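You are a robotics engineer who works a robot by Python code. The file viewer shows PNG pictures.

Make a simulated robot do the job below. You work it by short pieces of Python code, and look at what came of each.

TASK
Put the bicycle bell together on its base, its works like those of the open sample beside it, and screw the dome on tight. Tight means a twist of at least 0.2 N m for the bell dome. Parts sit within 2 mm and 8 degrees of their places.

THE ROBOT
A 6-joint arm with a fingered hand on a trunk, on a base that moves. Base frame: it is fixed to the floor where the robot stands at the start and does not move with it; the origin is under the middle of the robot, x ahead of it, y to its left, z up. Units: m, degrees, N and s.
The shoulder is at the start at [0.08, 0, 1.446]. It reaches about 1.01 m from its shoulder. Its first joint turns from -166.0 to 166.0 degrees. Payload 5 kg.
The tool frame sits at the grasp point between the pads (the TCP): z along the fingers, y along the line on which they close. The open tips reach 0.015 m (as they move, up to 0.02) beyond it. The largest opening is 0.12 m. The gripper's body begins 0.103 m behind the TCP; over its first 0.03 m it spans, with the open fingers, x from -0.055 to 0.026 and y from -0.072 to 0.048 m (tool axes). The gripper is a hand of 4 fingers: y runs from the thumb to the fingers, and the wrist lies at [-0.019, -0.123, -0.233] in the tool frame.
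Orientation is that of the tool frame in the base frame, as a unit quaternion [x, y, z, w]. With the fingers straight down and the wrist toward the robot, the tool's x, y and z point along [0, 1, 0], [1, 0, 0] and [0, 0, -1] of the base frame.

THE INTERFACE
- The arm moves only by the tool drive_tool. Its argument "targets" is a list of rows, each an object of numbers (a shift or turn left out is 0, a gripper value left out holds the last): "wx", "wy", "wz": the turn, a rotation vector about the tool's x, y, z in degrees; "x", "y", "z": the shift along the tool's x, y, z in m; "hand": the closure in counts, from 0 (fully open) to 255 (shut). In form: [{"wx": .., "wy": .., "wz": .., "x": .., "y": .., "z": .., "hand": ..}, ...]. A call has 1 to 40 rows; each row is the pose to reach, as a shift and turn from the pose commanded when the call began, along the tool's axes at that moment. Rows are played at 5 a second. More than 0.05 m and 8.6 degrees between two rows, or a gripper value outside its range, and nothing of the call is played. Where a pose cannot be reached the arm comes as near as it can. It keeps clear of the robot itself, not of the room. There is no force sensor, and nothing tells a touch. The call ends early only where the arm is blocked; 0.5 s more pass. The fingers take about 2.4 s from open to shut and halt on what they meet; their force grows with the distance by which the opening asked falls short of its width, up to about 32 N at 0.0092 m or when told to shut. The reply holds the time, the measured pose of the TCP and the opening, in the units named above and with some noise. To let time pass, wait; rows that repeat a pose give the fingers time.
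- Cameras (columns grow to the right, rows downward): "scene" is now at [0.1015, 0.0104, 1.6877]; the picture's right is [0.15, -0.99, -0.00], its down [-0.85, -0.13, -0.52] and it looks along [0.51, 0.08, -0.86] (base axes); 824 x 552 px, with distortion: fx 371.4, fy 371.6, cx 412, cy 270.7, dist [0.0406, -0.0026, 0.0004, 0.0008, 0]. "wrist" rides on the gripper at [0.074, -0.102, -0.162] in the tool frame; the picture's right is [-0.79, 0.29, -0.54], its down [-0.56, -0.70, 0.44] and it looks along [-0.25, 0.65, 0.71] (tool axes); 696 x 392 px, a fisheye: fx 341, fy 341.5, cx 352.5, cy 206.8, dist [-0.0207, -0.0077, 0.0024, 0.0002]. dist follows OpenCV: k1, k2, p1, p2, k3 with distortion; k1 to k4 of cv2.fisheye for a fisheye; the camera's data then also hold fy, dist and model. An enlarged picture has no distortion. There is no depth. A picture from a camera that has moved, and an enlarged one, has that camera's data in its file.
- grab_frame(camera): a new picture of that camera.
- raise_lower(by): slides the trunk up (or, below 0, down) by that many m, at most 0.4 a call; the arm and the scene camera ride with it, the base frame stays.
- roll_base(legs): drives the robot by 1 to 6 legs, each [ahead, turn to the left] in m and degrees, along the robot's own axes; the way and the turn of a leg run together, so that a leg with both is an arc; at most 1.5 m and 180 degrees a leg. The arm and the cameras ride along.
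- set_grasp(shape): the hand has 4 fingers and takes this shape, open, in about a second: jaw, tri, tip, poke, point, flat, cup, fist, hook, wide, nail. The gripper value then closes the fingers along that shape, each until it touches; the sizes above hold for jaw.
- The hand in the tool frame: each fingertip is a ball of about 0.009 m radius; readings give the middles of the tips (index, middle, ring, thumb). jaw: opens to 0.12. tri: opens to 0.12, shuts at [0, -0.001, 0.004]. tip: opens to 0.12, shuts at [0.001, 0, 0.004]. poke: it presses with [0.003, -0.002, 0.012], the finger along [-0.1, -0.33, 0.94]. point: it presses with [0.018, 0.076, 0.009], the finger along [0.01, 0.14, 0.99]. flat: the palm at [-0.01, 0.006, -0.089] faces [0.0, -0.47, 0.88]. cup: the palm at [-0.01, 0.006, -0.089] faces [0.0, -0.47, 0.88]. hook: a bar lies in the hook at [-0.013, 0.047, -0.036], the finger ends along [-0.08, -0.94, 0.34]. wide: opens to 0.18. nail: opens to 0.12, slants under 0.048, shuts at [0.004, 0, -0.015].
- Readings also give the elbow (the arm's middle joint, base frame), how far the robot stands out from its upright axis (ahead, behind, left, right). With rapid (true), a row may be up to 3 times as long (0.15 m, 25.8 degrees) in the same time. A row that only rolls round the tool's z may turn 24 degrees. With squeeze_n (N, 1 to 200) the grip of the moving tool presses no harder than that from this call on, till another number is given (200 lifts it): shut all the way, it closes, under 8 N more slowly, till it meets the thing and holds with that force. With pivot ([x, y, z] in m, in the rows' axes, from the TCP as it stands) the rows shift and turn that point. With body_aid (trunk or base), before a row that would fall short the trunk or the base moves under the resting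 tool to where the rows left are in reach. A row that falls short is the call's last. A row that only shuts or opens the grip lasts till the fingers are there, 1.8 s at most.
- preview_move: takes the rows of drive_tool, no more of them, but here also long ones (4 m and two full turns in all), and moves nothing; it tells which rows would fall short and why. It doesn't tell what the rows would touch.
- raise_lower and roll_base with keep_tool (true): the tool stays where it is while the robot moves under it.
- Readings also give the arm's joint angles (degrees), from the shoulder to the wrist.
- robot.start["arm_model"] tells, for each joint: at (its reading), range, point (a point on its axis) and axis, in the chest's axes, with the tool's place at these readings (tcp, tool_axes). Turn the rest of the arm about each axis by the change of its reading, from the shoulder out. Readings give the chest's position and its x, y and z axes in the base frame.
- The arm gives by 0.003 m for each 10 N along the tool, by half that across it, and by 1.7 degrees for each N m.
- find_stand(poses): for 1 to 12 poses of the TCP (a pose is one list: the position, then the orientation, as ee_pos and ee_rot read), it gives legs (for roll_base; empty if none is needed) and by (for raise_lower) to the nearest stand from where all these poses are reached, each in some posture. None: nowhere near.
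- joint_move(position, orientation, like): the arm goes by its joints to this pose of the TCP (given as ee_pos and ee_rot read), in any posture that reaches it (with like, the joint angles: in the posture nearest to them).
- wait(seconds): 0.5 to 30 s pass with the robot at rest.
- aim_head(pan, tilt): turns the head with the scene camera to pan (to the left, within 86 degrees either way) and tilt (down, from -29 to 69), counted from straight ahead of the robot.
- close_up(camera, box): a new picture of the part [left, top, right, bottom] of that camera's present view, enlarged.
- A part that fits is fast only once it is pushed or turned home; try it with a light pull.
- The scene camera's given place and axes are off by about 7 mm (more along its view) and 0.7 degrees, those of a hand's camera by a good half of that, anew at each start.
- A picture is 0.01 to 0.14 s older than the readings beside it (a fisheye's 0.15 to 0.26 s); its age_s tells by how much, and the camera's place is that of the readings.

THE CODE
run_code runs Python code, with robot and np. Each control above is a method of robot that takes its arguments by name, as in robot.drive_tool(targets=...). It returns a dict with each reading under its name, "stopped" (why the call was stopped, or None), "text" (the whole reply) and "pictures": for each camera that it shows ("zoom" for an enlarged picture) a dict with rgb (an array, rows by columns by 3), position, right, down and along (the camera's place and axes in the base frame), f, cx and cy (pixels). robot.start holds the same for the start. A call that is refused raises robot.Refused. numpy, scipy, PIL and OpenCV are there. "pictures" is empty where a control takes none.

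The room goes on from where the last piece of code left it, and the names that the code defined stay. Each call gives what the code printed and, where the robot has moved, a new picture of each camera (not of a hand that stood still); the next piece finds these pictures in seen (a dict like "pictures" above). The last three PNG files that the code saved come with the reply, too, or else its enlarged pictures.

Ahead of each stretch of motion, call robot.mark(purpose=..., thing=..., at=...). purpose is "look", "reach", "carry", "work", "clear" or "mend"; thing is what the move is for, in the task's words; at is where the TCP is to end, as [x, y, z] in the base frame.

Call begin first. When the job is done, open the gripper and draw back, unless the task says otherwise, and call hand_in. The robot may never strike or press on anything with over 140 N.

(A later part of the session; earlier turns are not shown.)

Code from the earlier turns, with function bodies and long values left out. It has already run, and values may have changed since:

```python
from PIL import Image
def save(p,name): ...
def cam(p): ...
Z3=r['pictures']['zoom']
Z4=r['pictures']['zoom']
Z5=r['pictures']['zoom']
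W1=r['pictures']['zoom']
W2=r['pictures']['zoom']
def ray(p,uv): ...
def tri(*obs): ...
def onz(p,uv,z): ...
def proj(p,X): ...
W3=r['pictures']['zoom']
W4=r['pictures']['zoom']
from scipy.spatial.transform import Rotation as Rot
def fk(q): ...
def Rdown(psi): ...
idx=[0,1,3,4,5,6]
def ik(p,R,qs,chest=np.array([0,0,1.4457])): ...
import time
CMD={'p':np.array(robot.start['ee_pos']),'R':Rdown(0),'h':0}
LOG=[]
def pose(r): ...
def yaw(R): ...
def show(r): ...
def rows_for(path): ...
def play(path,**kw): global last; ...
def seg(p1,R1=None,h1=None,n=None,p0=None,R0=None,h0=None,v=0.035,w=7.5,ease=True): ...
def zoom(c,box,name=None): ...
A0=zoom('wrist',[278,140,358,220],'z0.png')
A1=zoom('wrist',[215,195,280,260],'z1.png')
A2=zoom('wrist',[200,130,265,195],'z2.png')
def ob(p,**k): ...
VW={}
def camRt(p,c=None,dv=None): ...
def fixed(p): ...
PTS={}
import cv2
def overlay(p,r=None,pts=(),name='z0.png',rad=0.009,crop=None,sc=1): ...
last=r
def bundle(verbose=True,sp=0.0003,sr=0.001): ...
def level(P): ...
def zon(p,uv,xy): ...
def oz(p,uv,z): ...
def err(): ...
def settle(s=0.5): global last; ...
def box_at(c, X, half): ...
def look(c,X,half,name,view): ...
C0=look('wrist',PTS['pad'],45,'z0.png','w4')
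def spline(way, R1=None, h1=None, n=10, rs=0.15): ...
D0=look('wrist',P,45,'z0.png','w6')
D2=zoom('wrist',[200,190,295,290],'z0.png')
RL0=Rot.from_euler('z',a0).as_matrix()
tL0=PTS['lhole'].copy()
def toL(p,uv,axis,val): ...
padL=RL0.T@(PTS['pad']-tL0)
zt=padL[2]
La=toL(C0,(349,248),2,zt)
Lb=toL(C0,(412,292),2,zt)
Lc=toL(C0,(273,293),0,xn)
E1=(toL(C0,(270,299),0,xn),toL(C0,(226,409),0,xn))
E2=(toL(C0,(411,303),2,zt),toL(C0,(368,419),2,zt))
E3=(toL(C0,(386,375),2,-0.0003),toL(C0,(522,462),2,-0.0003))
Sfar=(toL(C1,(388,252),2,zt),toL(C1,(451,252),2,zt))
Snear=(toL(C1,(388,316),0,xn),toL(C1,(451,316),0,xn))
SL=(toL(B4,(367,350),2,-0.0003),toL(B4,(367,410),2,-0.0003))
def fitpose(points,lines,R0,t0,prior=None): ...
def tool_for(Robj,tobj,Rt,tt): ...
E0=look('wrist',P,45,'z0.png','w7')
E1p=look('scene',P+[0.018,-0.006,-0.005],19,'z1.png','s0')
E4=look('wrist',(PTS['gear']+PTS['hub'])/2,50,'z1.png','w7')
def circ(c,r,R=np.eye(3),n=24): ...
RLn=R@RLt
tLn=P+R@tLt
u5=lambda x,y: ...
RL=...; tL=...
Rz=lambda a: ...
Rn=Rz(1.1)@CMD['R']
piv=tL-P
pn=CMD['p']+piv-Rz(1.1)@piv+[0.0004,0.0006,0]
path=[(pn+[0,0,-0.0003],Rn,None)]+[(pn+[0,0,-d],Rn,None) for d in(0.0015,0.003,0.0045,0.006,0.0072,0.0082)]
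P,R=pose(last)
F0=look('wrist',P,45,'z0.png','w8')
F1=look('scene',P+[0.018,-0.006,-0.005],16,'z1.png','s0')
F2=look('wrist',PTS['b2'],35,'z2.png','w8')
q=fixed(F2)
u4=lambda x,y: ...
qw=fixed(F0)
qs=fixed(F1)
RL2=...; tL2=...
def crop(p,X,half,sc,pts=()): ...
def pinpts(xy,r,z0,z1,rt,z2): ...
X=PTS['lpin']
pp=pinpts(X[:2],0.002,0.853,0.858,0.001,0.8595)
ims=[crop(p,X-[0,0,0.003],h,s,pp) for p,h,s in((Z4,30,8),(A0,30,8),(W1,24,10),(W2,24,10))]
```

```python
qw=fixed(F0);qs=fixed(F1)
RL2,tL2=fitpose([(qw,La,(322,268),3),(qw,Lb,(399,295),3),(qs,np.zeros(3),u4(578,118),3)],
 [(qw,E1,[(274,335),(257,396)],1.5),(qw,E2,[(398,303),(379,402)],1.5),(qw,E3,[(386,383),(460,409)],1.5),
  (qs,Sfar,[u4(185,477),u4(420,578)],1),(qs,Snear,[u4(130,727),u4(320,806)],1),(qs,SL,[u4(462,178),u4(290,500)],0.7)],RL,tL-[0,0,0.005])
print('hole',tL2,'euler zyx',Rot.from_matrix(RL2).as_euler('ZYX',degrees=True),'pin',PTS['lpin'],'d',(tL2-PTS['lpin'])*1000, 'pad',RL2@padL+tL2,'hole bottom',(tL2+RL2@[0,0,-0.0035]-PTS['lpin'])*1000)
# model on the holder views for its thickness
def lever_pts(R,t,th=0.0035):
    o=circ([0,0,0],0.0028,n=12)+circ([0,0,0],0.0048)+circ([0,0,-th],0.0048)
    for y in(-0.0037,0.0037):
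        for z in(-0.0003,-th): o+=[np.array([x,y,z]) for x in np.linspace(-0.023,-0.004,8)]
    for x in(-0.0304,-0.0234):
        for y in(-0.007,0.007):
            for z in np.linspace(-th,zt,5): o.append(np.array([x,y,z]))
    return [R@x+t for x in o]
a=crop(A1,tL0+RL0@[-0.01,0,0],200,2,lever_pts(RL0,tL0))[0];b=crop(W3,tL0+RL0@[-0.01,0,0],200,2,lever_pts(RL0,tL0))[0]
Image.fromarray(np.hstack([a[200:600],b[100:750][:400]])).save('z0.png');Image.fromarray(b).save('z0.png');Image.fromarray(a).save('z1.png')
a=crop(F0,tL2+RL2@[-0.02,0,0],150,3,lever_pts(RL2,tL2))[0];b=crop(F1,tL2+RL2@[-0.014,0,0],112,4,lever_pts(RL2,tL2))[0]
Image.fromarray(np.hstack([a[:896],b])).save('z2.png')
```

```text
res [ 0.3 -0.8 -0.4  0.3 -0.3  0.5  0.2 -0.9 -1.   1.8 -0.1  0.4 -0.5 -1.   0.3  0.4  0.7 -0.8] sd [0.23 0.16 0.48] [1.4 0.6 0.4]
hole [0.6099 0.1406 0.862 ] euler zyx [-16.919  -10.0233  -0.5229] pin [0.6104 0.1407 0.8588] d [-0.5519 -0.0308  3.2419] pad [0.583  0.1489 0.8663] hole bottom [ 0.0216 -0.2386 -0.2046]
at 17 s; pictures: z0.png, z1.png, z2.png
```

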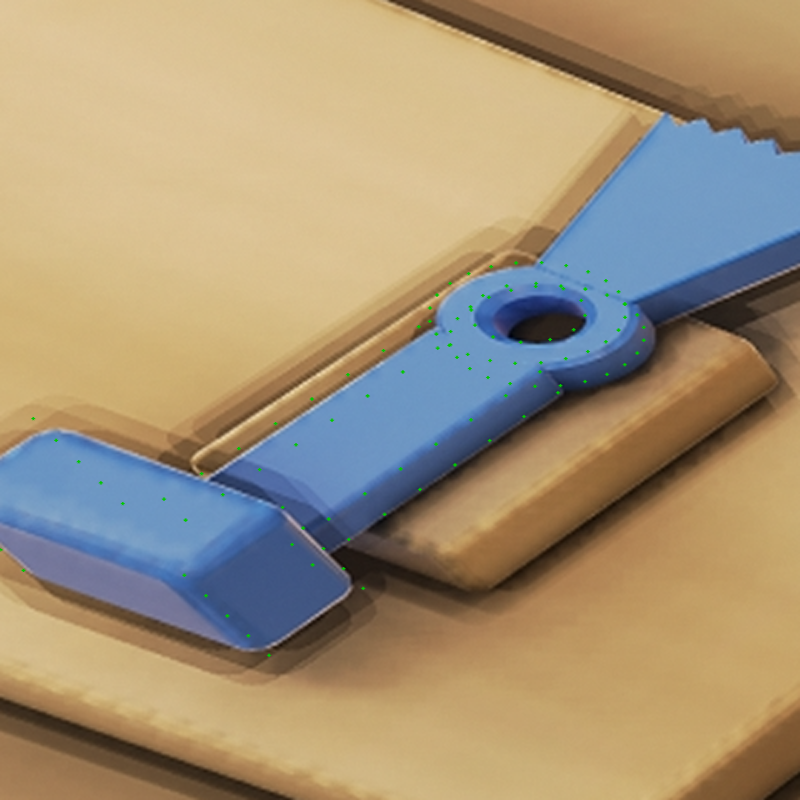

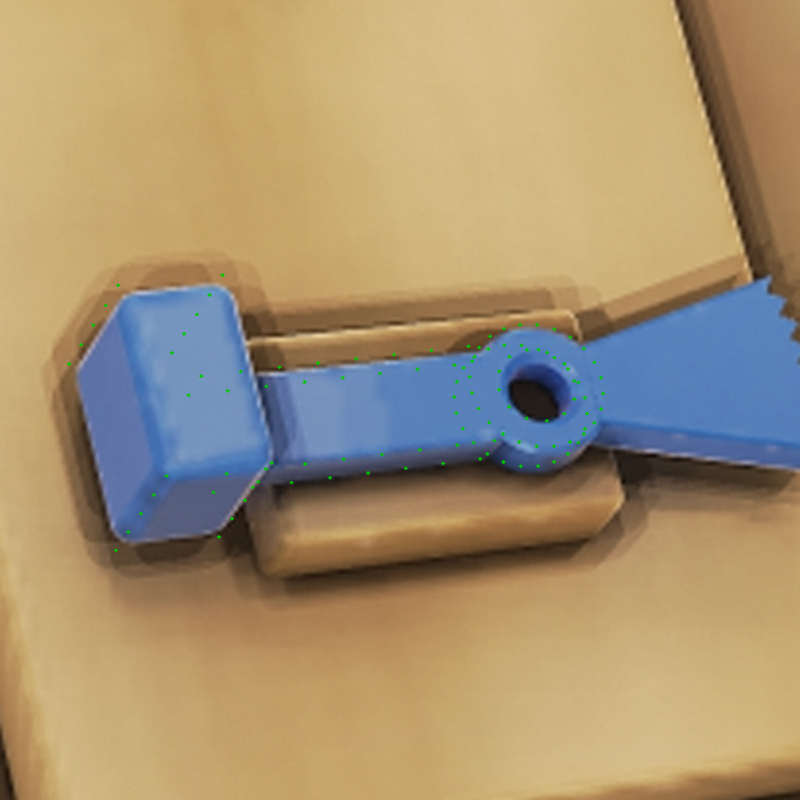

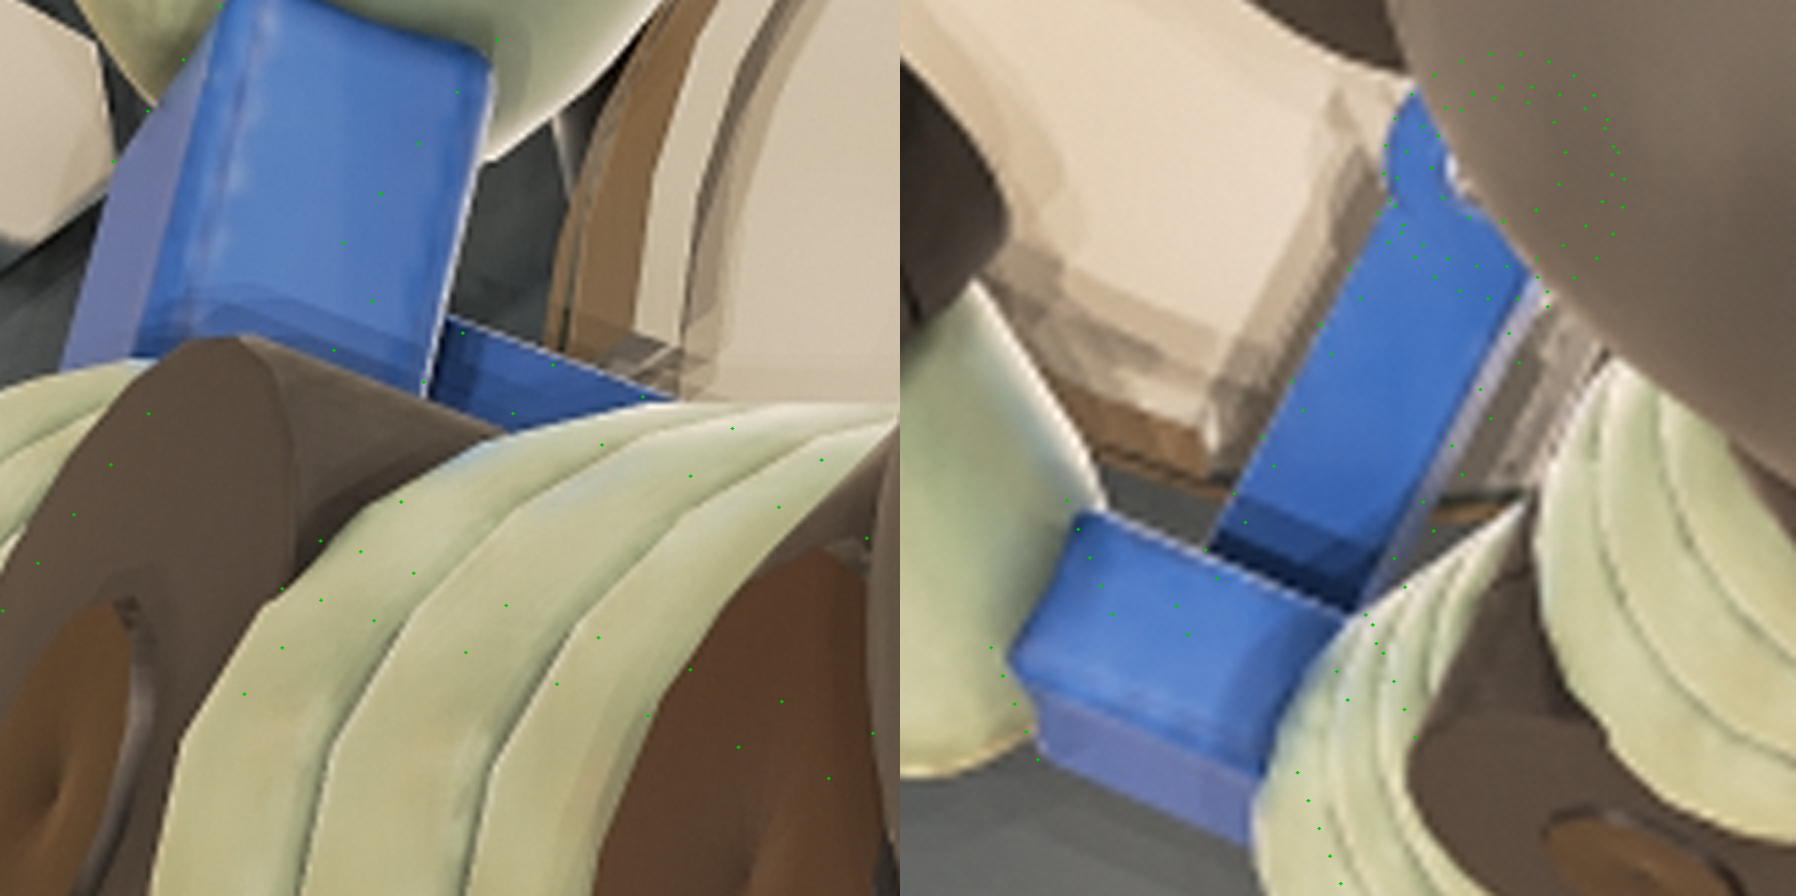

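```python
def jerr(r,e,rot):
    P,R=pose(r);qm,_=ik(P,R,r['joint angles']);qc,_=ik(P-np.array(e)/1000,Rot.from_rotvec(-np.radians(rot)).as_matrix()@R,r['joint angles']);return np.round((qm-qc)[idx],2)
for r,e,rot in[(B4r:=LOG[1],(0.5,1.3,-0.9),(-0.01,0.11,-0.17)),(C0['r'],(0.4,1,-0.1),(-0.01,0.11,0.13)),(D0['r'],(0.9,1.2,1.4),(0,0.11,0.23)),(E0['r'],(0.5,1.7,-0.7),(0.09,-0.01,0.13)),(F0['r'],(-1.8,1.5,0.6),(-0.03,-0.15,0.09))]:
    print(r['joint angles'],jerr(r,e,rot),r['chest axes'],r['robot x, y, heading'])
qw=fixed(E0);qs=fixed(E1p)
RL,tL=fitpose([(qw,La,(311,288),3),(qw,Lb,(381,318),3),(qw,Lc,(244,334),3),(qs,np.zeros(3),u5(630,184),2)],
 [(qw,E1,[(241,339),(219,414)],1.5),(qw,E2,[(380,326),(362,424)],1.5),(qw,E3,[(368,411),(405,430)],1.5),
  (qs,Sfar,[u5(170,487),u5(440,606)],1),(qs,Snear,[u5(90,812),u5(320,917)],1),(qs,SL,[u5(485,255),u5(315,520)],0.7)],RLn,tLn)
print('E hole',tL,'euler zyx',Rot.from_matrix(RL).as_euler('ZYX',degrees=True),'d',(tL-PTS['lpin'])*1000, 'pad',RL@padL+tL)
```

```text
[4.7, 12.2, 0.0, 93.1, 38.6, -110.2, -91.4] [-0.16  0.05 -0.23 -0.03  0.25  0.21] [[1.0, 0.0, 0.0], [0.0, 1.0, 0.0], [0.0, 0.0, 1.0]] [-0.0, -0.0025, -0.0]
[4.6, 12.0, 0.0, 85.5, 37.1, -104.0, -96.2] [-0.15  0.15 -0.23 -0.01 -0.01  0.03] [[1.0, 0.0, -0.0001], [0.0, 1.0, 0.0], [0.0001, 0.0, 1.0]] [-0.0, -0.0025, -0.0]
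[-1.5, 19.9, 0.0, 85.4, 37.9, -101.5, -79.6] [-0.14  0.3  -0.22  0.04 -0.2   0.05] [[1.0, 0.0, -0.0001], [0.0, 1.0, 0.0], [0.0001, 0.0, 1.0]] [-0.0, -0.0025, -0.0]
[-1.4, 15.0, 0.0, 87.2, 37.8, -86.5, -60.8] [-0.15  0.1  -0.3   0.09  0.19 -0.1 ] [[1.0, 0.0, -0.0001], [0.0, 1.0, 0.0], [0.0001, 0.0, 1.0]] [-0.0, -0.0025, -0.0]
[-1.4, 15.2, 0.0, 85.5, 38.1, -85.9, -62.4] [-0.19 -0.3   0.53 -0.06 -0.01  0.13] [[1.0, 0.0, 0.0001], [0.0, 1.0, 0.0], [-0.0001, 0.0, 1.0]] [-0.0, -0.0025, -0.0]
res [ 0.6 -1.3  0.3  0.8 -0.8  2.4 -0.2  0.3 -0.4 -1.9 -2.3  0.8 -0.7 -1.6  0.7  0.7  2.6  2.1  0.2 -1.4] sd [0.25 0.17 0.55] [1.1 0.6 0.5]
E hole [0.6099 0.1399 0.8642] euler zyx [-17.8229  -0.0445   0.1099] d [-0.525  -0.7162  5.4548] pad [0.5843 0.1482 0.8733]
at 17 s; pictures: none, as the robot has not moved
```

```python
robot.mark(purpose='mend',thing='lever',at=[0.585,0.151,0.866])
P,R=pose(last);e0=np.array([0.0003,0.0016,-0.0003])
pv=tL2+RL2@[0,0,-0.003]
path=[]
base0=CMD['p']+e0
for a,u in((0,0.8),(2.5,1),(5,1),(7.5,1),(10,1)):
    Q=Rot.from_rotvec(RL2[:,1]*np.radians(a)).as_matrix()
    path.append((pv+Q@(P-pv)-e0+(1-u)*(base0-P)+[0,0,-0.0004],Q@CMD['R'],None))
r=play(path);settle()
P,R=pose(last)
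G0=look('wrist',P,45,'z0.png','w9');G1=look('scene',P+[0.018,-0.006,-0.005],16,'z1.png','s0');G2=look('wrist',PTS['b2'],35,'z2.png','w9')
print(last['chest axes'],proj(fixed(G2),PTS['b2']),proj(fixed(G0),PTS['b1']),proj(fixed(G1),PTS['lpin']))
```

```text
t 18.5 stop None pos [0.5866 0.1503 0.8701] yaw 66.45 err mm [ 1.   0.7 -0.4] rot err [-0.03  0.16 -0.09] open 0.0096 chest [-0.0001, 0.0007, 1.4457]
  tips [[0.003, 0.0109, 0.0054], [-0.0115, -0.0023, -0.0688], [-0.0332, -0.005, -0.0779], [-0.0005, -0.0175, 0.0022]] q [0.1, 20.7, 0.0, 77.2, 41.3, -91.6, -58.6]
t 19.0 stop None pos [0.5866 0.1502 0.87  ] yaw 66.45 err mm [ 1.   0.6 -0.5] rot err [-0.03  0.16 -0.09] open 0.0096 chest [0.0, 0.0007, 1.4457]
  tips [[0.003, 0.0109, 0.0054], [-0.0115, -0.0023, -0.0688], [-0.0332, -0.005, -0.0779], [-0.0005, -0.0175, 0.0022]] q [0.1, 20.7, 0.0, 77.2, 41.3, -91.6, -58.6]
[[1.0, 0.0, -0.0004], [0.0, 1.0, 0.0], [0.0004, 0.0, 1.0]] [342.3349 362.0642] [280.4557 357.6617] [437.0741 269.5282]
at 19 s; pictures: scene, wrist, z0.png, z1.png, z2.png
```

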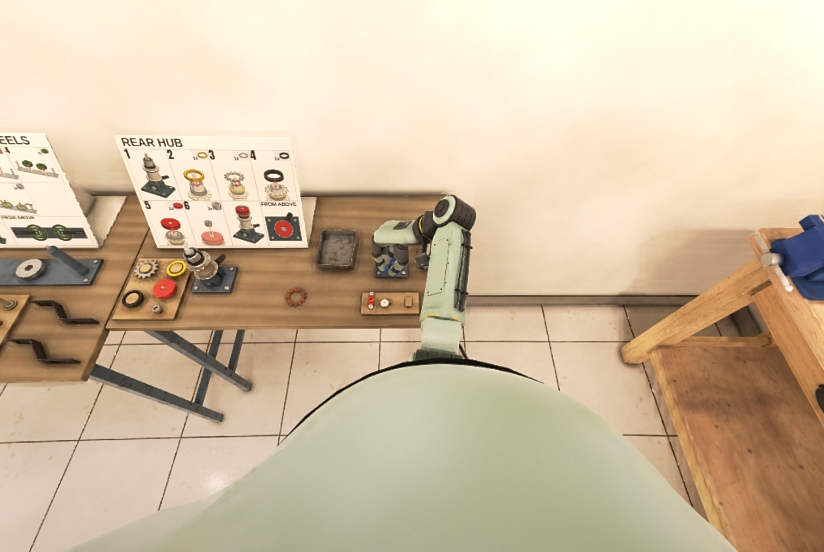

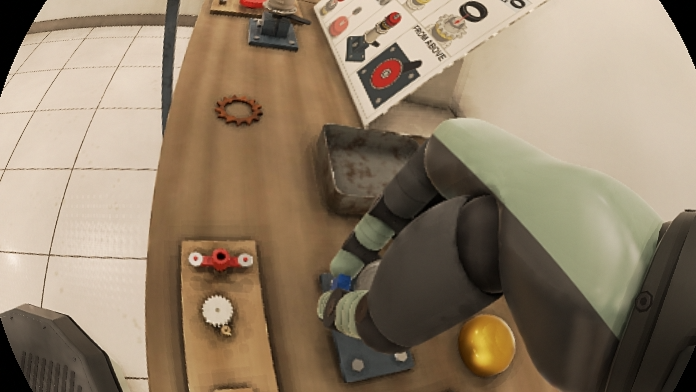

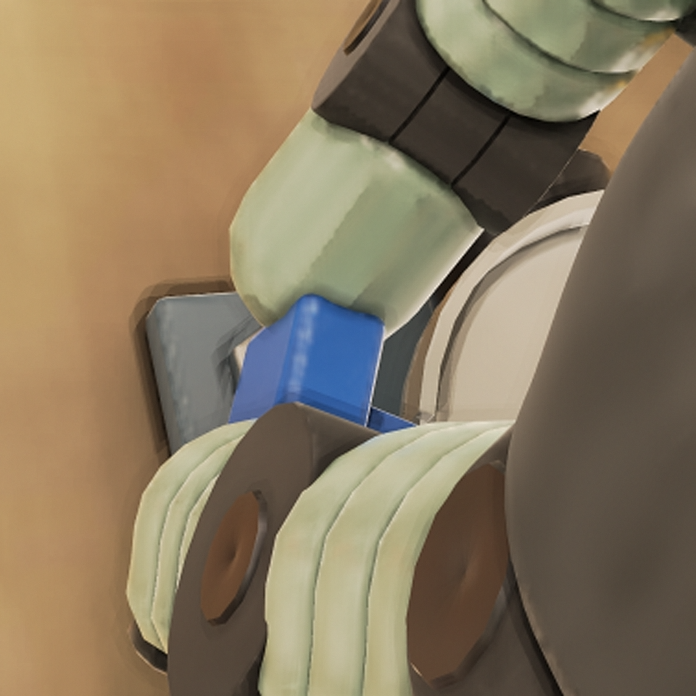

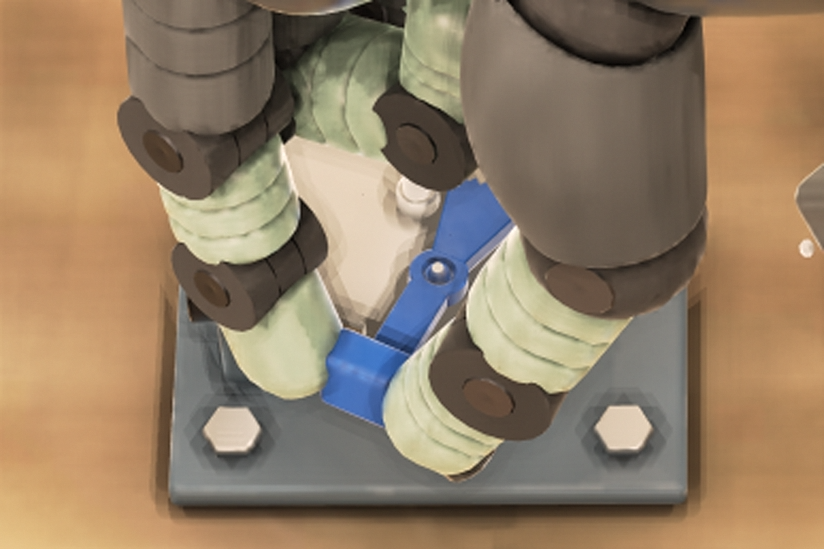

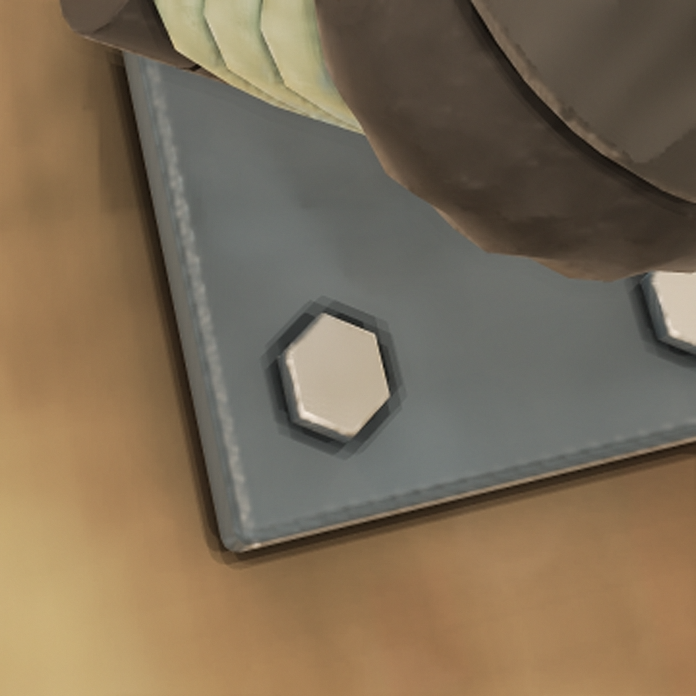

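```python
ob(G2,b2=(338,376));ob(G1,b1=(232,429),b2=(623,427))
G3=look('wrist',(PTS['gear']+PTS['hub'])/2,50,'z1.png','w9')
print({k:np.round(proj(fixed(G3),PTS[k])) for k in('gear','hub','wnear','wfar')})
Image.fromarray(G1['rgb'][170:430,310:530]).resize((880,1040),Image.BICUBIC).save('z0.png')
Image.fromarray(G0['rgb'][270:450,210:450]).resize((960,720),Image.BICUBIC).save('z2.png')
```

```text
{'gear': array([369., 478.]), 'hub': array([409., 159.]), 'wnear': array([247., 177.]), 'wfar': array([560., 172.])}
at 19 s; pictures: z1.png, z0.png, z2.png
```

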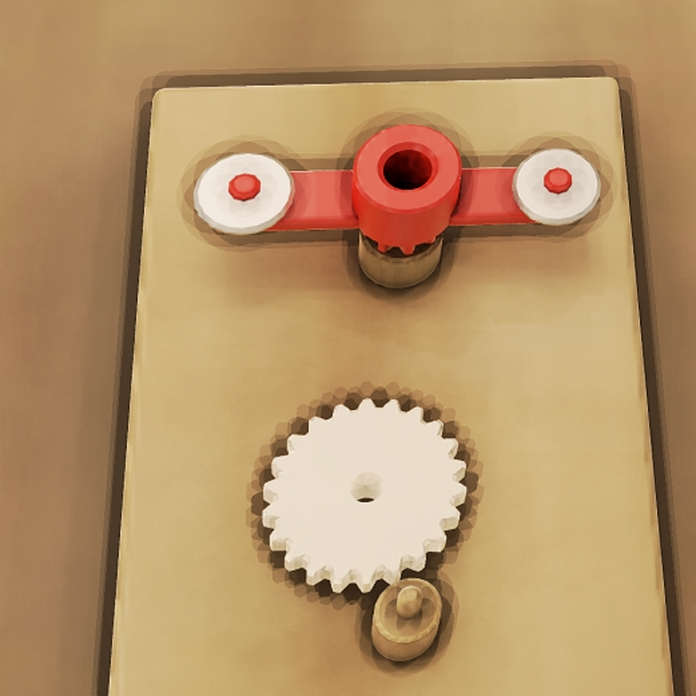

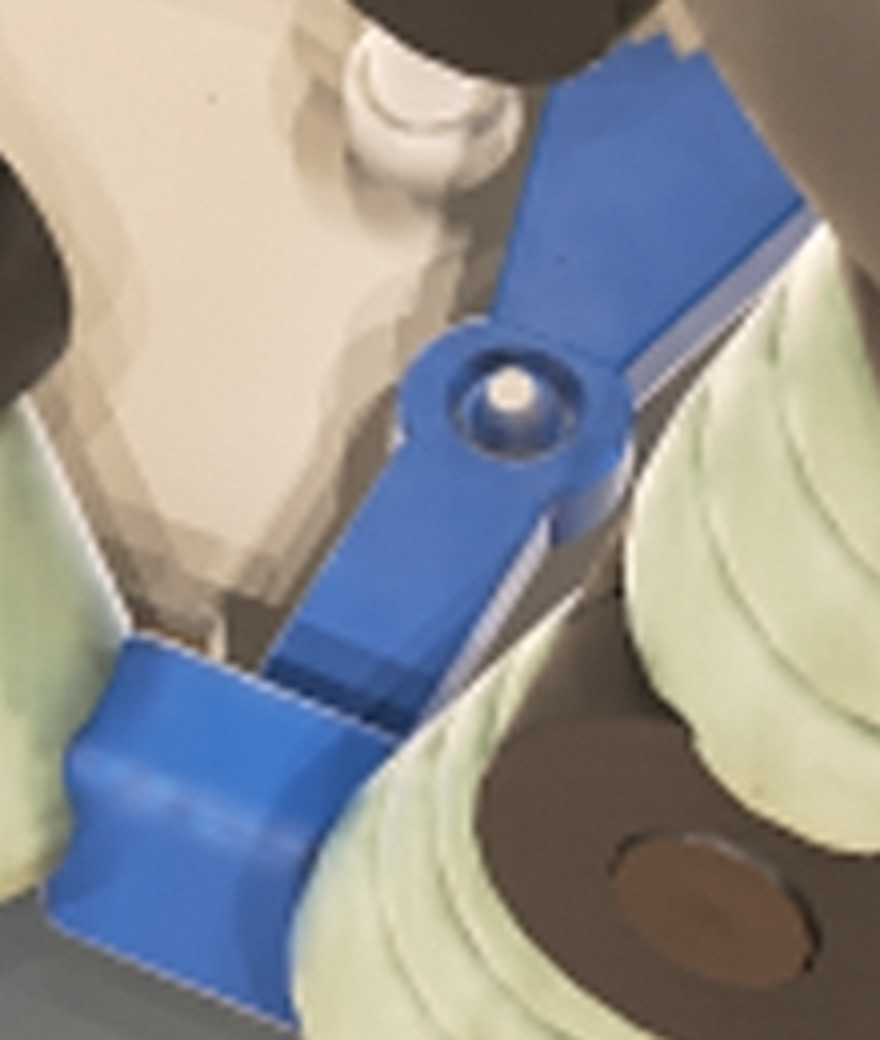

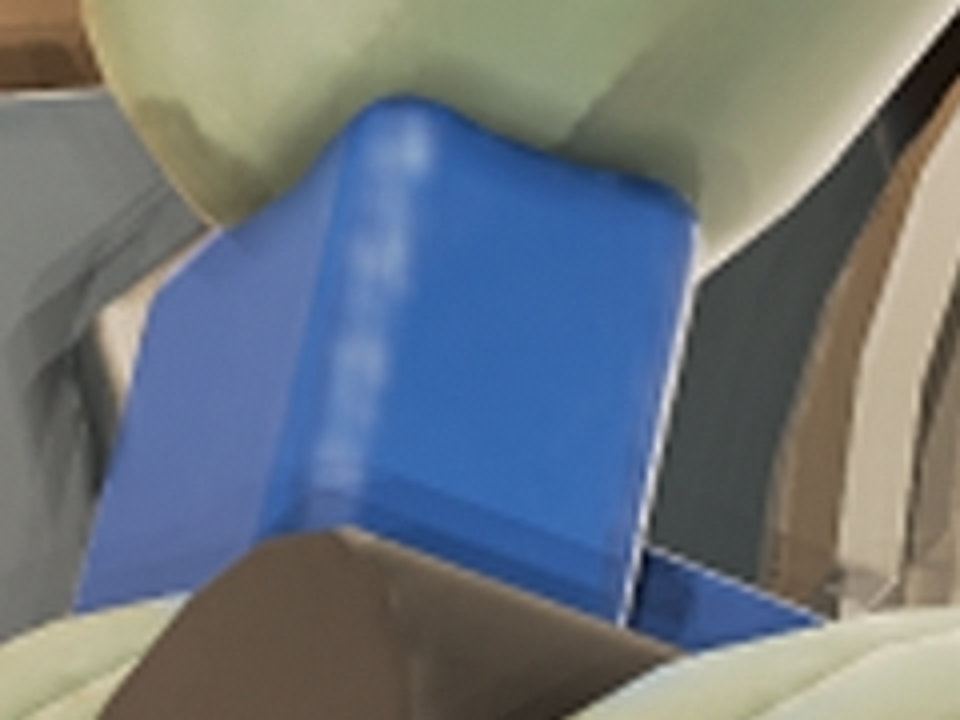

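```python
ob(G3,gear=(367,486),hub=(408,165),wnear=(245,185),wfar=(558,179))
bundle(False);print(VW['w9'])
def uu(x0,y0,s): return lambda x,y:(x0+(x+.5)/s-.5,y0+(y+.5)/s-.5)
us=uu(310,170,4);uw=uu(210,270,4)
qw=fixed(G0);qs=fixed(G1)
RL3,tL3=fitpose([(qw,La,uw(400,97),3),(qw,Lb,uw(695,205),3),(qw,Lc,uw(155,300),3),(qs,np.zeros(3),us(514,404),1)],
 [(qw,E1,[uw(148,320),uw(77,600)],1.5),(qw,E2,[uw(698,240),uw(627,615)],1.5),(qw,E3,[uw(655,550),uw(820,620)],1.5),
  (qs,Sfar,[us(150,638),us(390,735)],1),(qs,Snear,[us(65,928),us(290,1028)],1),(qs,SL,[us(400,455),us(265,665)],0.7)],RL2,tL2)
print('hole',tL3,'euler zyx',Rot.from_matrix(RL3).as_euler('ZYX',degrees=True),'pin',PTS['lpin'],'d',(tL3-PTS['lpin'])*1000, 'pad',RL3@padL+tL3)
print('pin tip px',proj(qs,PTS['lpin']),us(510,388))
```

```text
cost 45.42511015635881 wrist [ 3.9288 -0.8207  2.366 ] [ 0.2583 -0.2262 -0.0617] sd [0.5217 0.6507 0.8728] 
scene [ -3.864  -10.8768   4.3173] [-0.7614  0.195   0.2136]
worst [('lpin', 'w0', array([-0.06, -0.86])), ('pad', 'w0', array([-0.06,  0.72])), ('spad', 's0', array([-0.01, -0.48])), ('known', 's0', array([-0.46,  0.31])), ('b1', 'w0', array([0.43, 0.11])), ('known', 'w3', array([0.41, 0.04]))]
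[('known', 'w3', array([0.41, 0.04])), ('known', 's0', array([ 0.32, -0.33])), ('known', 's0', array([-0.46,  0.31]))]
[ 0.      0.0004  0.0002  0.001  -0.0004  0.0006]
res [ 0.2 -1.  -0.1  0.5  0.1  0.6  0.6  0.2 -0.5 -1.6 -0.3  0.8 -0.7 -1.7 -1.5 -0.8  3.1  2.   1.  -2.5] sd [0.14 0.12 0.32] [1.  0.5 0.4]
hole [0.6094 0.14   0.8598] euler zyx [-14.8257   6.0983   2.9312] pin [0.6101 0.1405 0.8589] d [-0.7361 -0.452   0.8738] pad [0.5843 0.1462 0.8717]
pin tip px [437.0588 269.5506] (437.125, 266.625)
at 19 s; pictures: none, as the robot has not moved
```

```python
robot.mark(purpose='carry',thing='lever',at=[0.5865,0.151,0.863])
p0=CMD['p'].copy()
path=[(p0+np.array([-0.0001,0.0007,-0.007])*u,CMD['R'],None) for u in(0.15,0.35,0.55,0.75,0.9,1)]
r=play(path);settle()
P,R=pose(last)
H0=look('wrist',P,45,'z0.png','w10');H1=look('scene',P+[0.018,-0.006,-0.005],16,None,'s0');H2=look('wrist',PTS['b2'],35,'z2.png','w10')
print(last['chest axes'],proj(fixed(H2),PTS['b2']),proj(fixed(H1),PTS['lpin']))
Image.fromarray(H1['rgb'][160:420,310:530]).resize((880,1040),Image.BICUBIC).save('z1.png')
```

```text
t 20.3 stop None pos [0.5861 0.1512 0.863 ] yaw 66.45 err mm [ 0.6  0.9 -0.5] rot err [-0.03  0.16 -0.09] open 0.0096 chest [-0.0005, 0.0006, 1.4457]
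  tips [[0.003, 0.0109, 0.0054], [-0.0115, -0.0023, -0.0688], [-0.0332, -0.005, -0.0779], [0.0005, -0.018, 0.0023]] q [0.0, 20.7, 0.0, 75.9, 41.3, -90.6, -59.3]
t 20.8 stop None pos [0.5862 0.1512 0.8633] yaw 66.45 err mm [ 0.7  0.9 -0.2] rot err [-0.06  0.04 -0.1 ] open 0.0096 chest [-0.0005, 0.0007, 1.4457]
  tips [[0.003, 0.0109, 0.0054], [-0.0115, -0.0023, -0.0688], [-0.0332, -0.005, -0.0779], [0.0005, -0.018, 0.0023]] q [0.0, 20.7, 0.0, 76.0, 41.3, -90.6, -59.3]
[[1.0, 0.0, -0.0001], [0.0, 1.0, 0.0], [0.0001, 0.0, 1.0]] [344.7508 369.0672] [437.488  238.4041]
at 21 s; pictures: scene, wrist, z0.png, z2.png, z1.png
```

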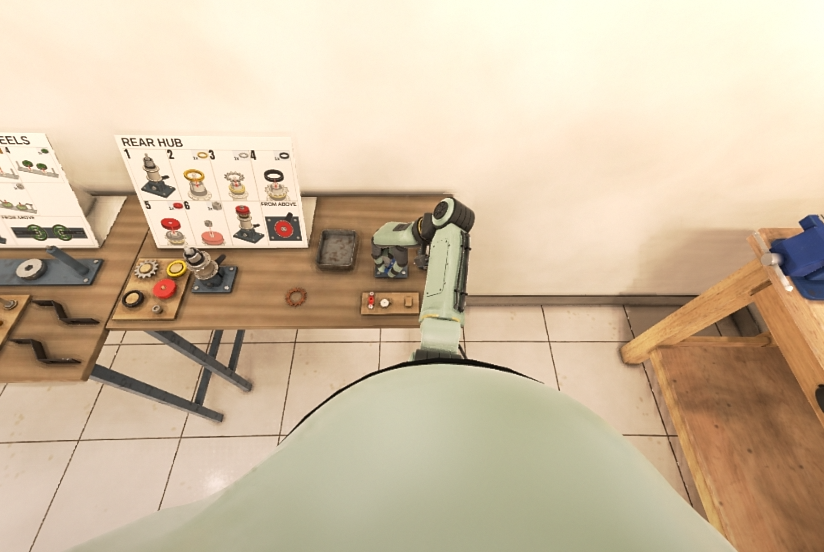

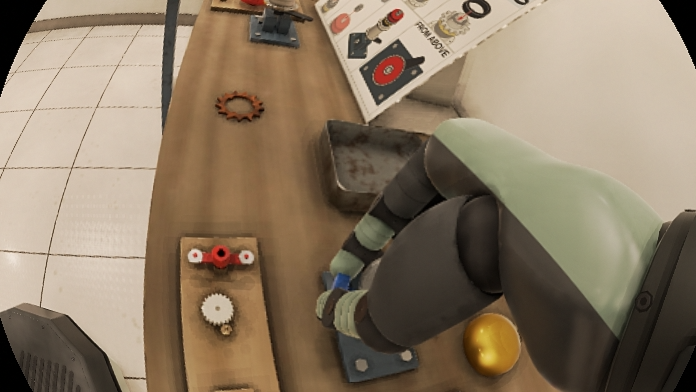

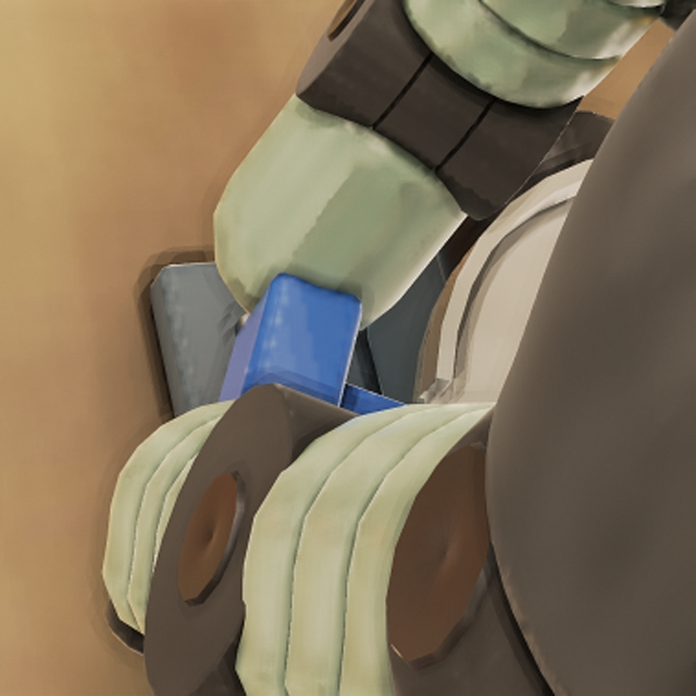

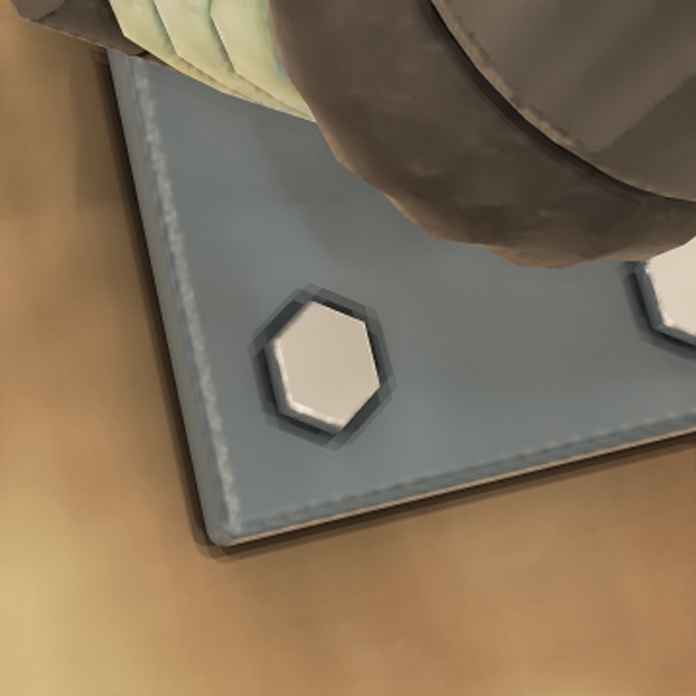

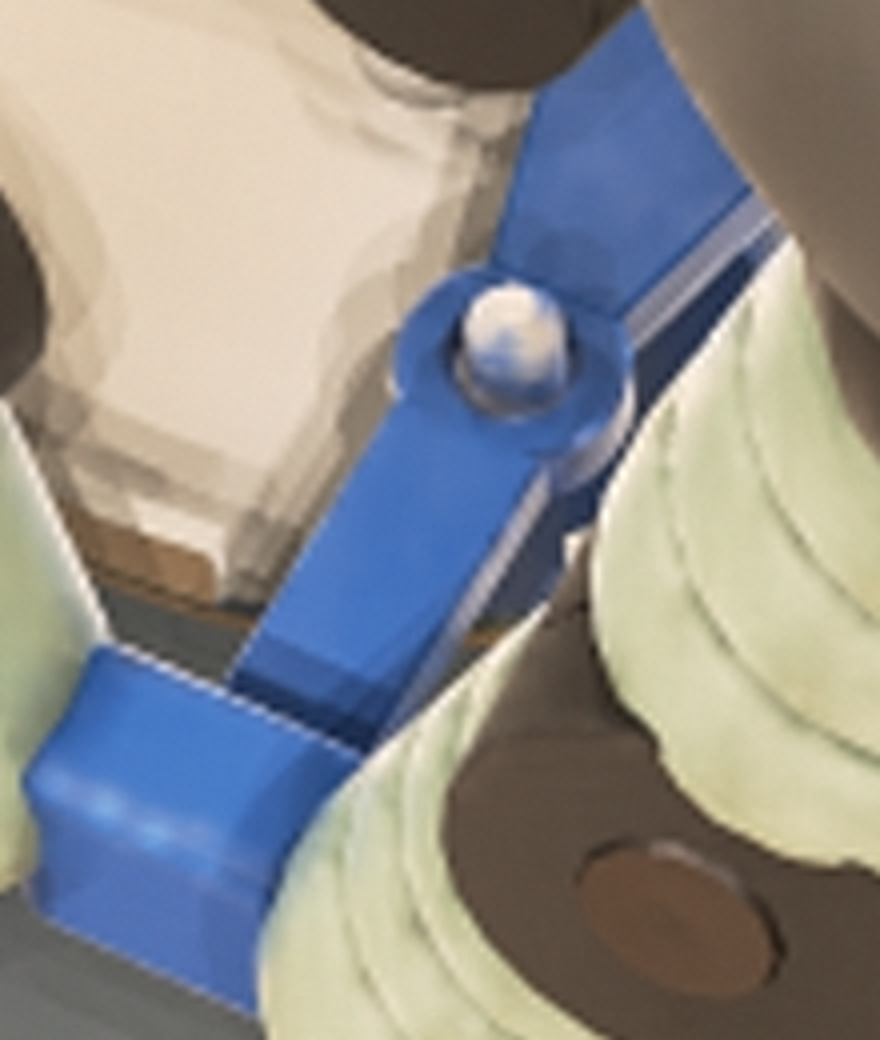

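```python
ob(H2,b2=(327,364));bundle(False);print(VW['w10'])
us=uu(310,160,4)
qw=fixed(H0);qs=fixed(H1)
RL4,tL4=fitpose([(qw,La,(283,274),3),(qw,Lb,(361,299),3),(qs,np.zeros(3),us(511,360),1)],
 [(qw,E1,[(236,343),(221,398)],1.5),(qw,E2,[(360,308),(341,402)],1.5),(qw,E3,[(348,384),(402,404)],1.5),
  (qs,Sfar,[us(120,648),us(355,750)],1),(qs,Snear,[us(50,922),us(250,1015)],1),(qs,SL,[us(392,408),us(235,668)],0.7)],RL3,tL3)
print('hole',tL4,'euler zyx',Rot.from_matrix(RL4).as_euler('ZYX',degrees=True),'pin',PTS['lpin'],'d',(tL4-PTS['lpin'])*1000, 'pad',RL4@padL+tL4)
print('z of hole centre on pin axis',zon(H1,us(511,360),PTS['lpin']),'tip',zon(H1,us(510,305),PTS['lpin']))
us3=uu(300,80,3)
print('sample',zon(Z3,us3(403,612),PTS['slpin']),zon(Z3,us3(404,580),PTS['slpin']))
```

```text
cost 50.061508574066636 wrist [ 4.1745 -1.1349  1.798 ] [ 0.2857 -0.2356 -0.1062] sd [0.5141 0.6477 0.8642] 
scene [ -3.4723 -10.9525   3.7094] [-0.7578  0.165   0.1713]
worst [('lpin', 'w0', array([-0.06, -0.86])), ('pad', 'w0', array([-0.05,  0.72])), ('spad', 's0', array([-0.01, -0.48])), ('known', 'w3', array([0.25, 0.42])), ('known', 's0', array([-0.42,  0.37])), ('b1', 'w0', array([0.41, 0.09]))]
[('known', 'w3', array([0.25, 0.42])), ('known', 's0', array([ 0.35, -0.26])), ('known', 's0', array([-0.42,  0.37]))]
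[ 0.0006 -0.0002  0.0001 -0.0005 -0.0015 -0.0004]
res [ 0.1 -0.9 -0.4  0.4 -0.9  0.4 -0.7 -1.7 -0.9  1.  -0.6 -1.7 -0.4 -0.3  2.   0.8 -0.  -2.6] sd [0.13 0.12 0.32] [1.2 0.5 0.4]
hole [0.6087 0.1406 0.8577] euler zyx [-16.547   -1.6023   1.9955] pin [0.6098 0.1406 0.8596] d [-1.1355  0.0593 -1.8816] pad [0.5825 0.1481 0.8661]
z of hole centre on pin axis (np.float64(0.8561), array([ 1.1, -0.1])) tip (np.float64(0.8604), array([ 0.1, -0. ]))
sample (np.float64(0.8566), array([0.3, 0. ])) (np.float64(0.8604), array([1.1, 0.1]))
at 21 s; pictures: none, as the robot has not moved
```

```python
ob(G3,peg=(410,592));ob(E4,peg=(408,604));ob(D2,peg=(263,567));ob(A2,peg=(433,541));ob(C0,peg=(636,56));ob(Z5,peg=(556,276))
bundle(False);print(PTS['peg'],PTS['gear'],PTS['hub'],PTS['wfar'],PTS['wnear'])
g=PTS['gear'];pg=PTS['peg'];hb=PTS['hub']
pp=circ(g,0.0108,n=48)+circ(g-[0,0,0.0025],0.0108,n=48)+circ(g,0.0017,n=12)+circ([*pg[:2],0.8115],0.0035)+circ([*pg[:2],0.8185],0.0035)+circ(hb,0.006)+circ(hb,0.003)+circ(hb-[0,0,0.009],0.006)+circ([*hb[:2],0.8115],0.005)
a=crop(G3,g+[0,-0.003,0],170,3,pp)[0];b=crop(W4,g+[0,-0.003,0],170,3,pp)[0];c=crop(G3,hb-[0,0,0.006],200,3,pp)[0]
Image.fromarray(a).save('z0.png');Image.fromarray(b[250:800]).save('z1.png');Image.fromarray(c[200:900]).save('z2.png')
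```

```text
cost 58.86489327615711 wrist [ 4.1786 -1.0138  1.4869] [ 0.3435 -0.22   -0.1343] sd [0.5134 0.6494 0.8576] 
scene [-4.5373 -9.7864  3.3764] [-0.6846  0.2239  0.154 ]
worst [('lpin', 'w0', array([-0.06, -0.88])), ('pad', 'w0', array([-0.09,  0.7 ])), ('peg', 's0', array([-0.67,  0.02])), ('spad', 's0', array([-0.01, -0.5 ])), ('known', 's0', array([ 0.45, -0.29])), ('known', 'w3', array([0.22, 0.44]))]
[('known', 'w3', array([0.22, 0.44])), ('known', 's0', array([ 0.45, -0.29])), ('known', 's0', array([-0.37,  0.39]))]
[0.5184 0.1313 0.8219] [0.512  0.1445 0.8187] [0.5111 0.1789 0.8325] [0.529  0.1808 0.8286] [0.4935 0.1768 0.8287]
at 21 s; pictures: z0.png, z1.png, z2.png
```

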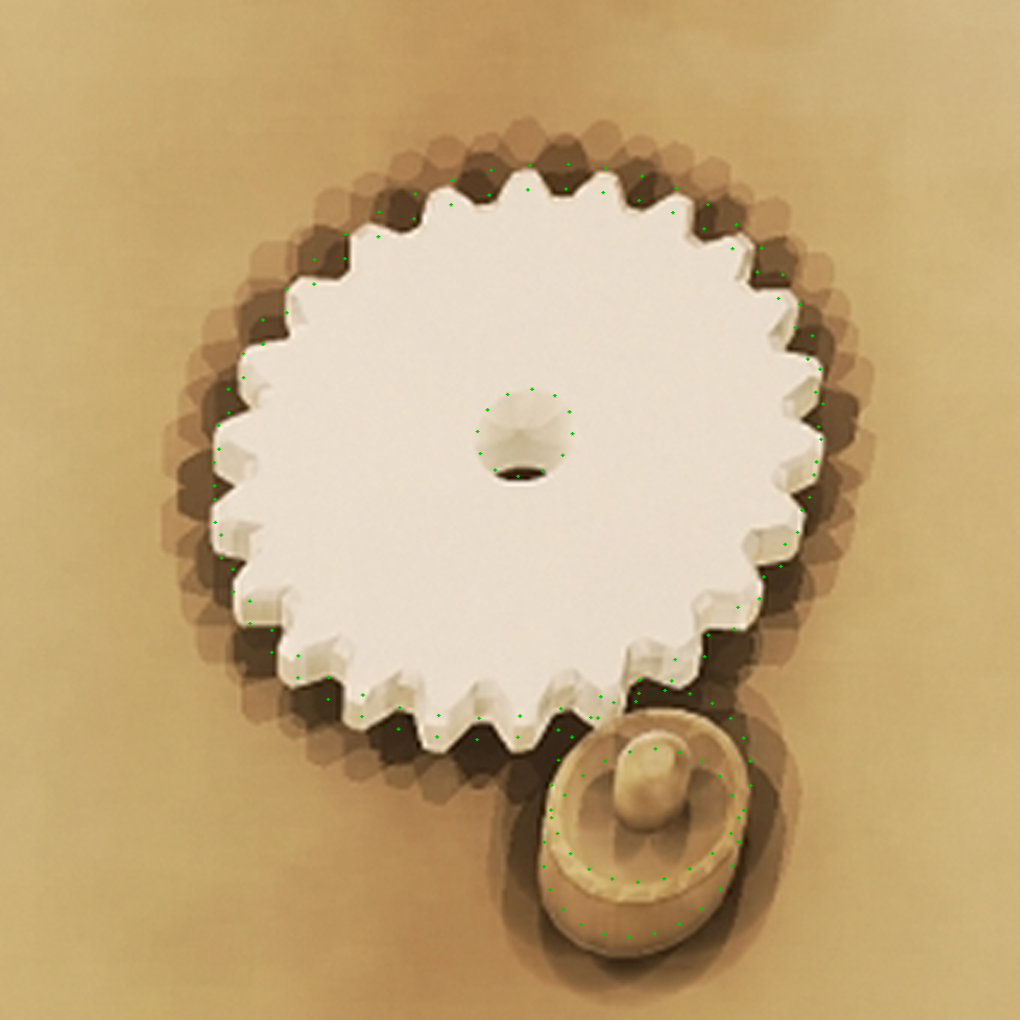

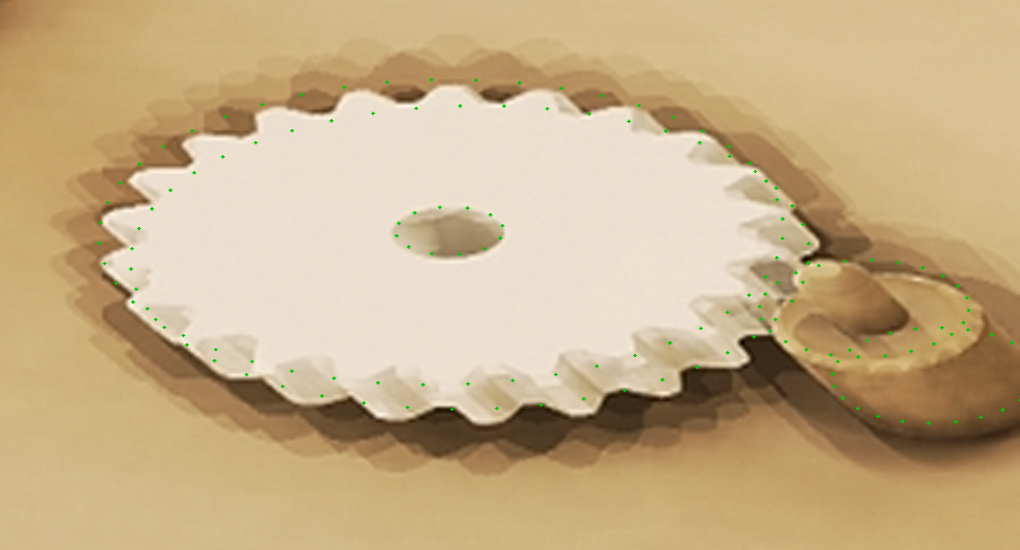

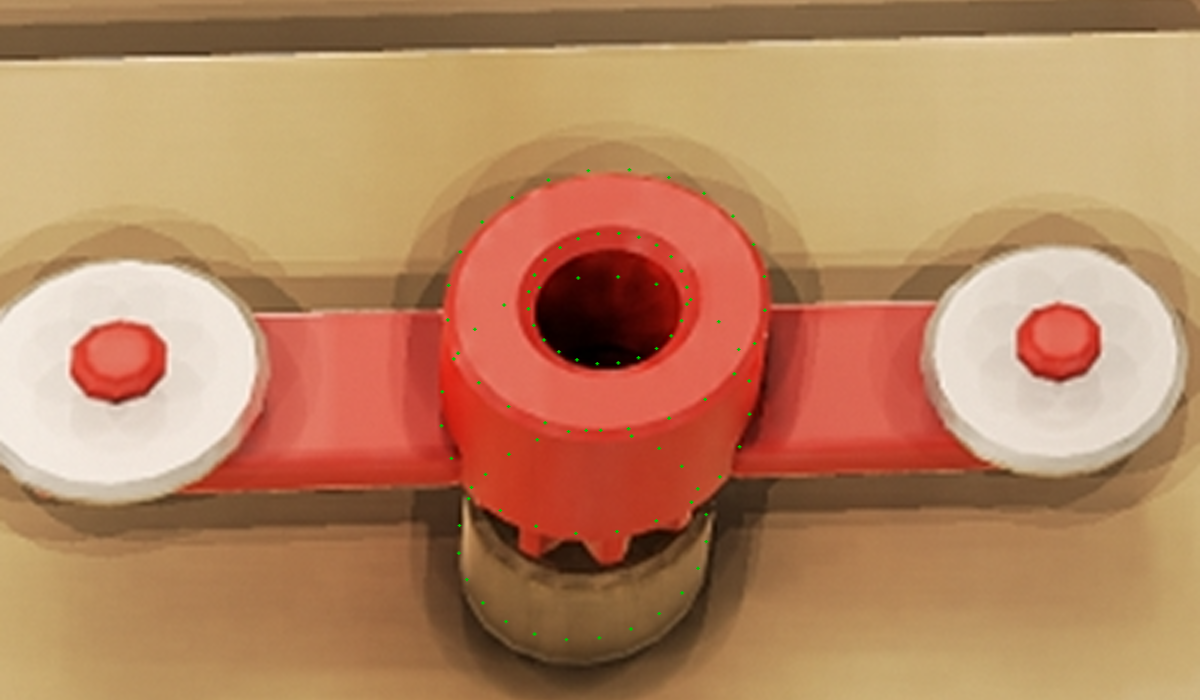

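```python
robot.mark(purpose='clear',thing='lever',at=[0.565,0.150,0.89])
p0=CMD['p'].copy();R0=CMD['R']
path=[(p0,R0,200),(p0,R0,188)]
CMD['h']=188
path+=spline([p0+[-0.002,0,0.018],[0.565,0.150,0.892]],Rdown(62),None,n=5,rs=0.2)
r=play(path)
time.sleep(0.4)
I1=look('scene',PTS['lpin'],18,'z1.png','s0')
```

```text
t 24.0 stop None pos [0.5645 0.1513 0.8922] yaw 61.98 err mm [-0.5  1.3  0.2] rot err [-0.14 -0.08 -0.02] open 0.0303 chest [-0.0004, 0.0007, 1.4457]
  tips [[0.0007, 0.0251, 0.0051], [-0.0105, -0.0048, -0.0551], [-0.0335, -0.0077, -0.0653], [-0.0002, -0.025, 0.003]] q [-4.4, 10.4, 0.0, 98.4, 30.5, -87.2, -53.3]
at 24 s; pictures: scene, wrist, z1.png
```

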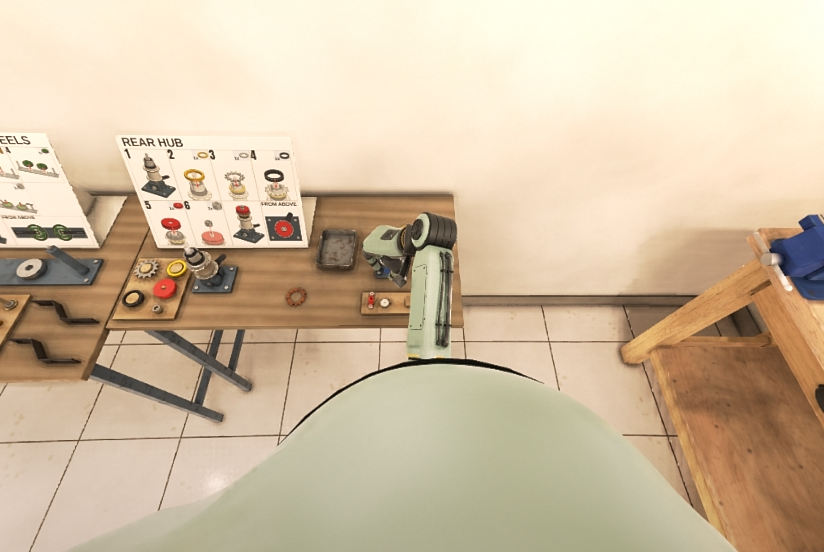

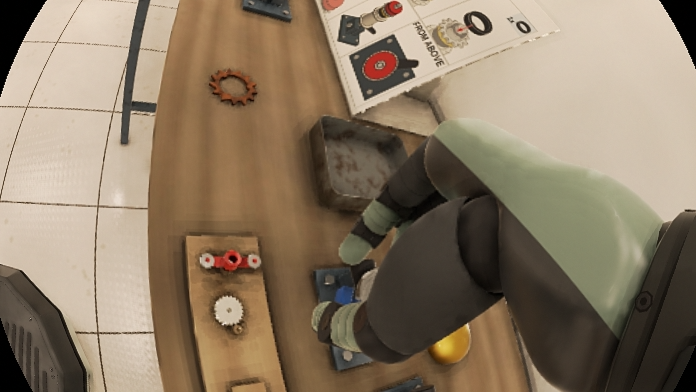

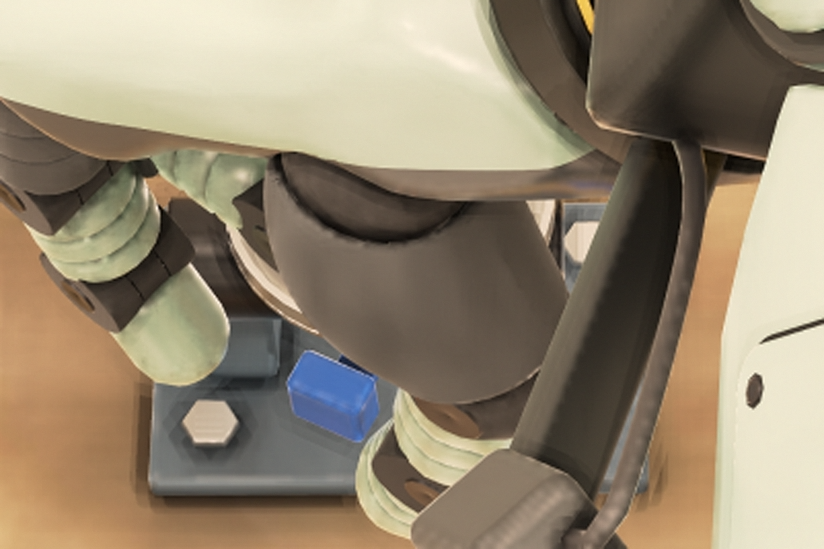

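```python
I0=look('wrist',RL4@padL+tL4,30,None,'w11');I2=look('wrist',(PTS['gear']+PTS['hub'])/2,50,'z2.png','w11')
seat=np.array([*PTS['lpin'][:2],0.8561]);Rs=Rz(-16.5)
a=crop(I1,seat+Rs@[-0.027,0,0.003],90,5,lever_pts(Rs,seat)+[PTS['b1']])[0];Image.fromarray(a).save('z0.png')
a=crop(I0,seat+Rs@[-0.027,0,0.003],240,2,lever_pts(Rs,seat)+[PTS['b1']])[0];Image.fromarray(a).save('z1.png')
print({k:np.round(proj(fixed(I2),PTS[k])) for k in('gear','hub','wnear','wfar')})
```

```text
{'gear': array([367., 474.]), 'hub': array([408., 159.]), 'wnear': array([245., 174.]), 'wfar': array([543., 166.])}
at 24 s; pictures: z2.png, z0.png, z1.png
```

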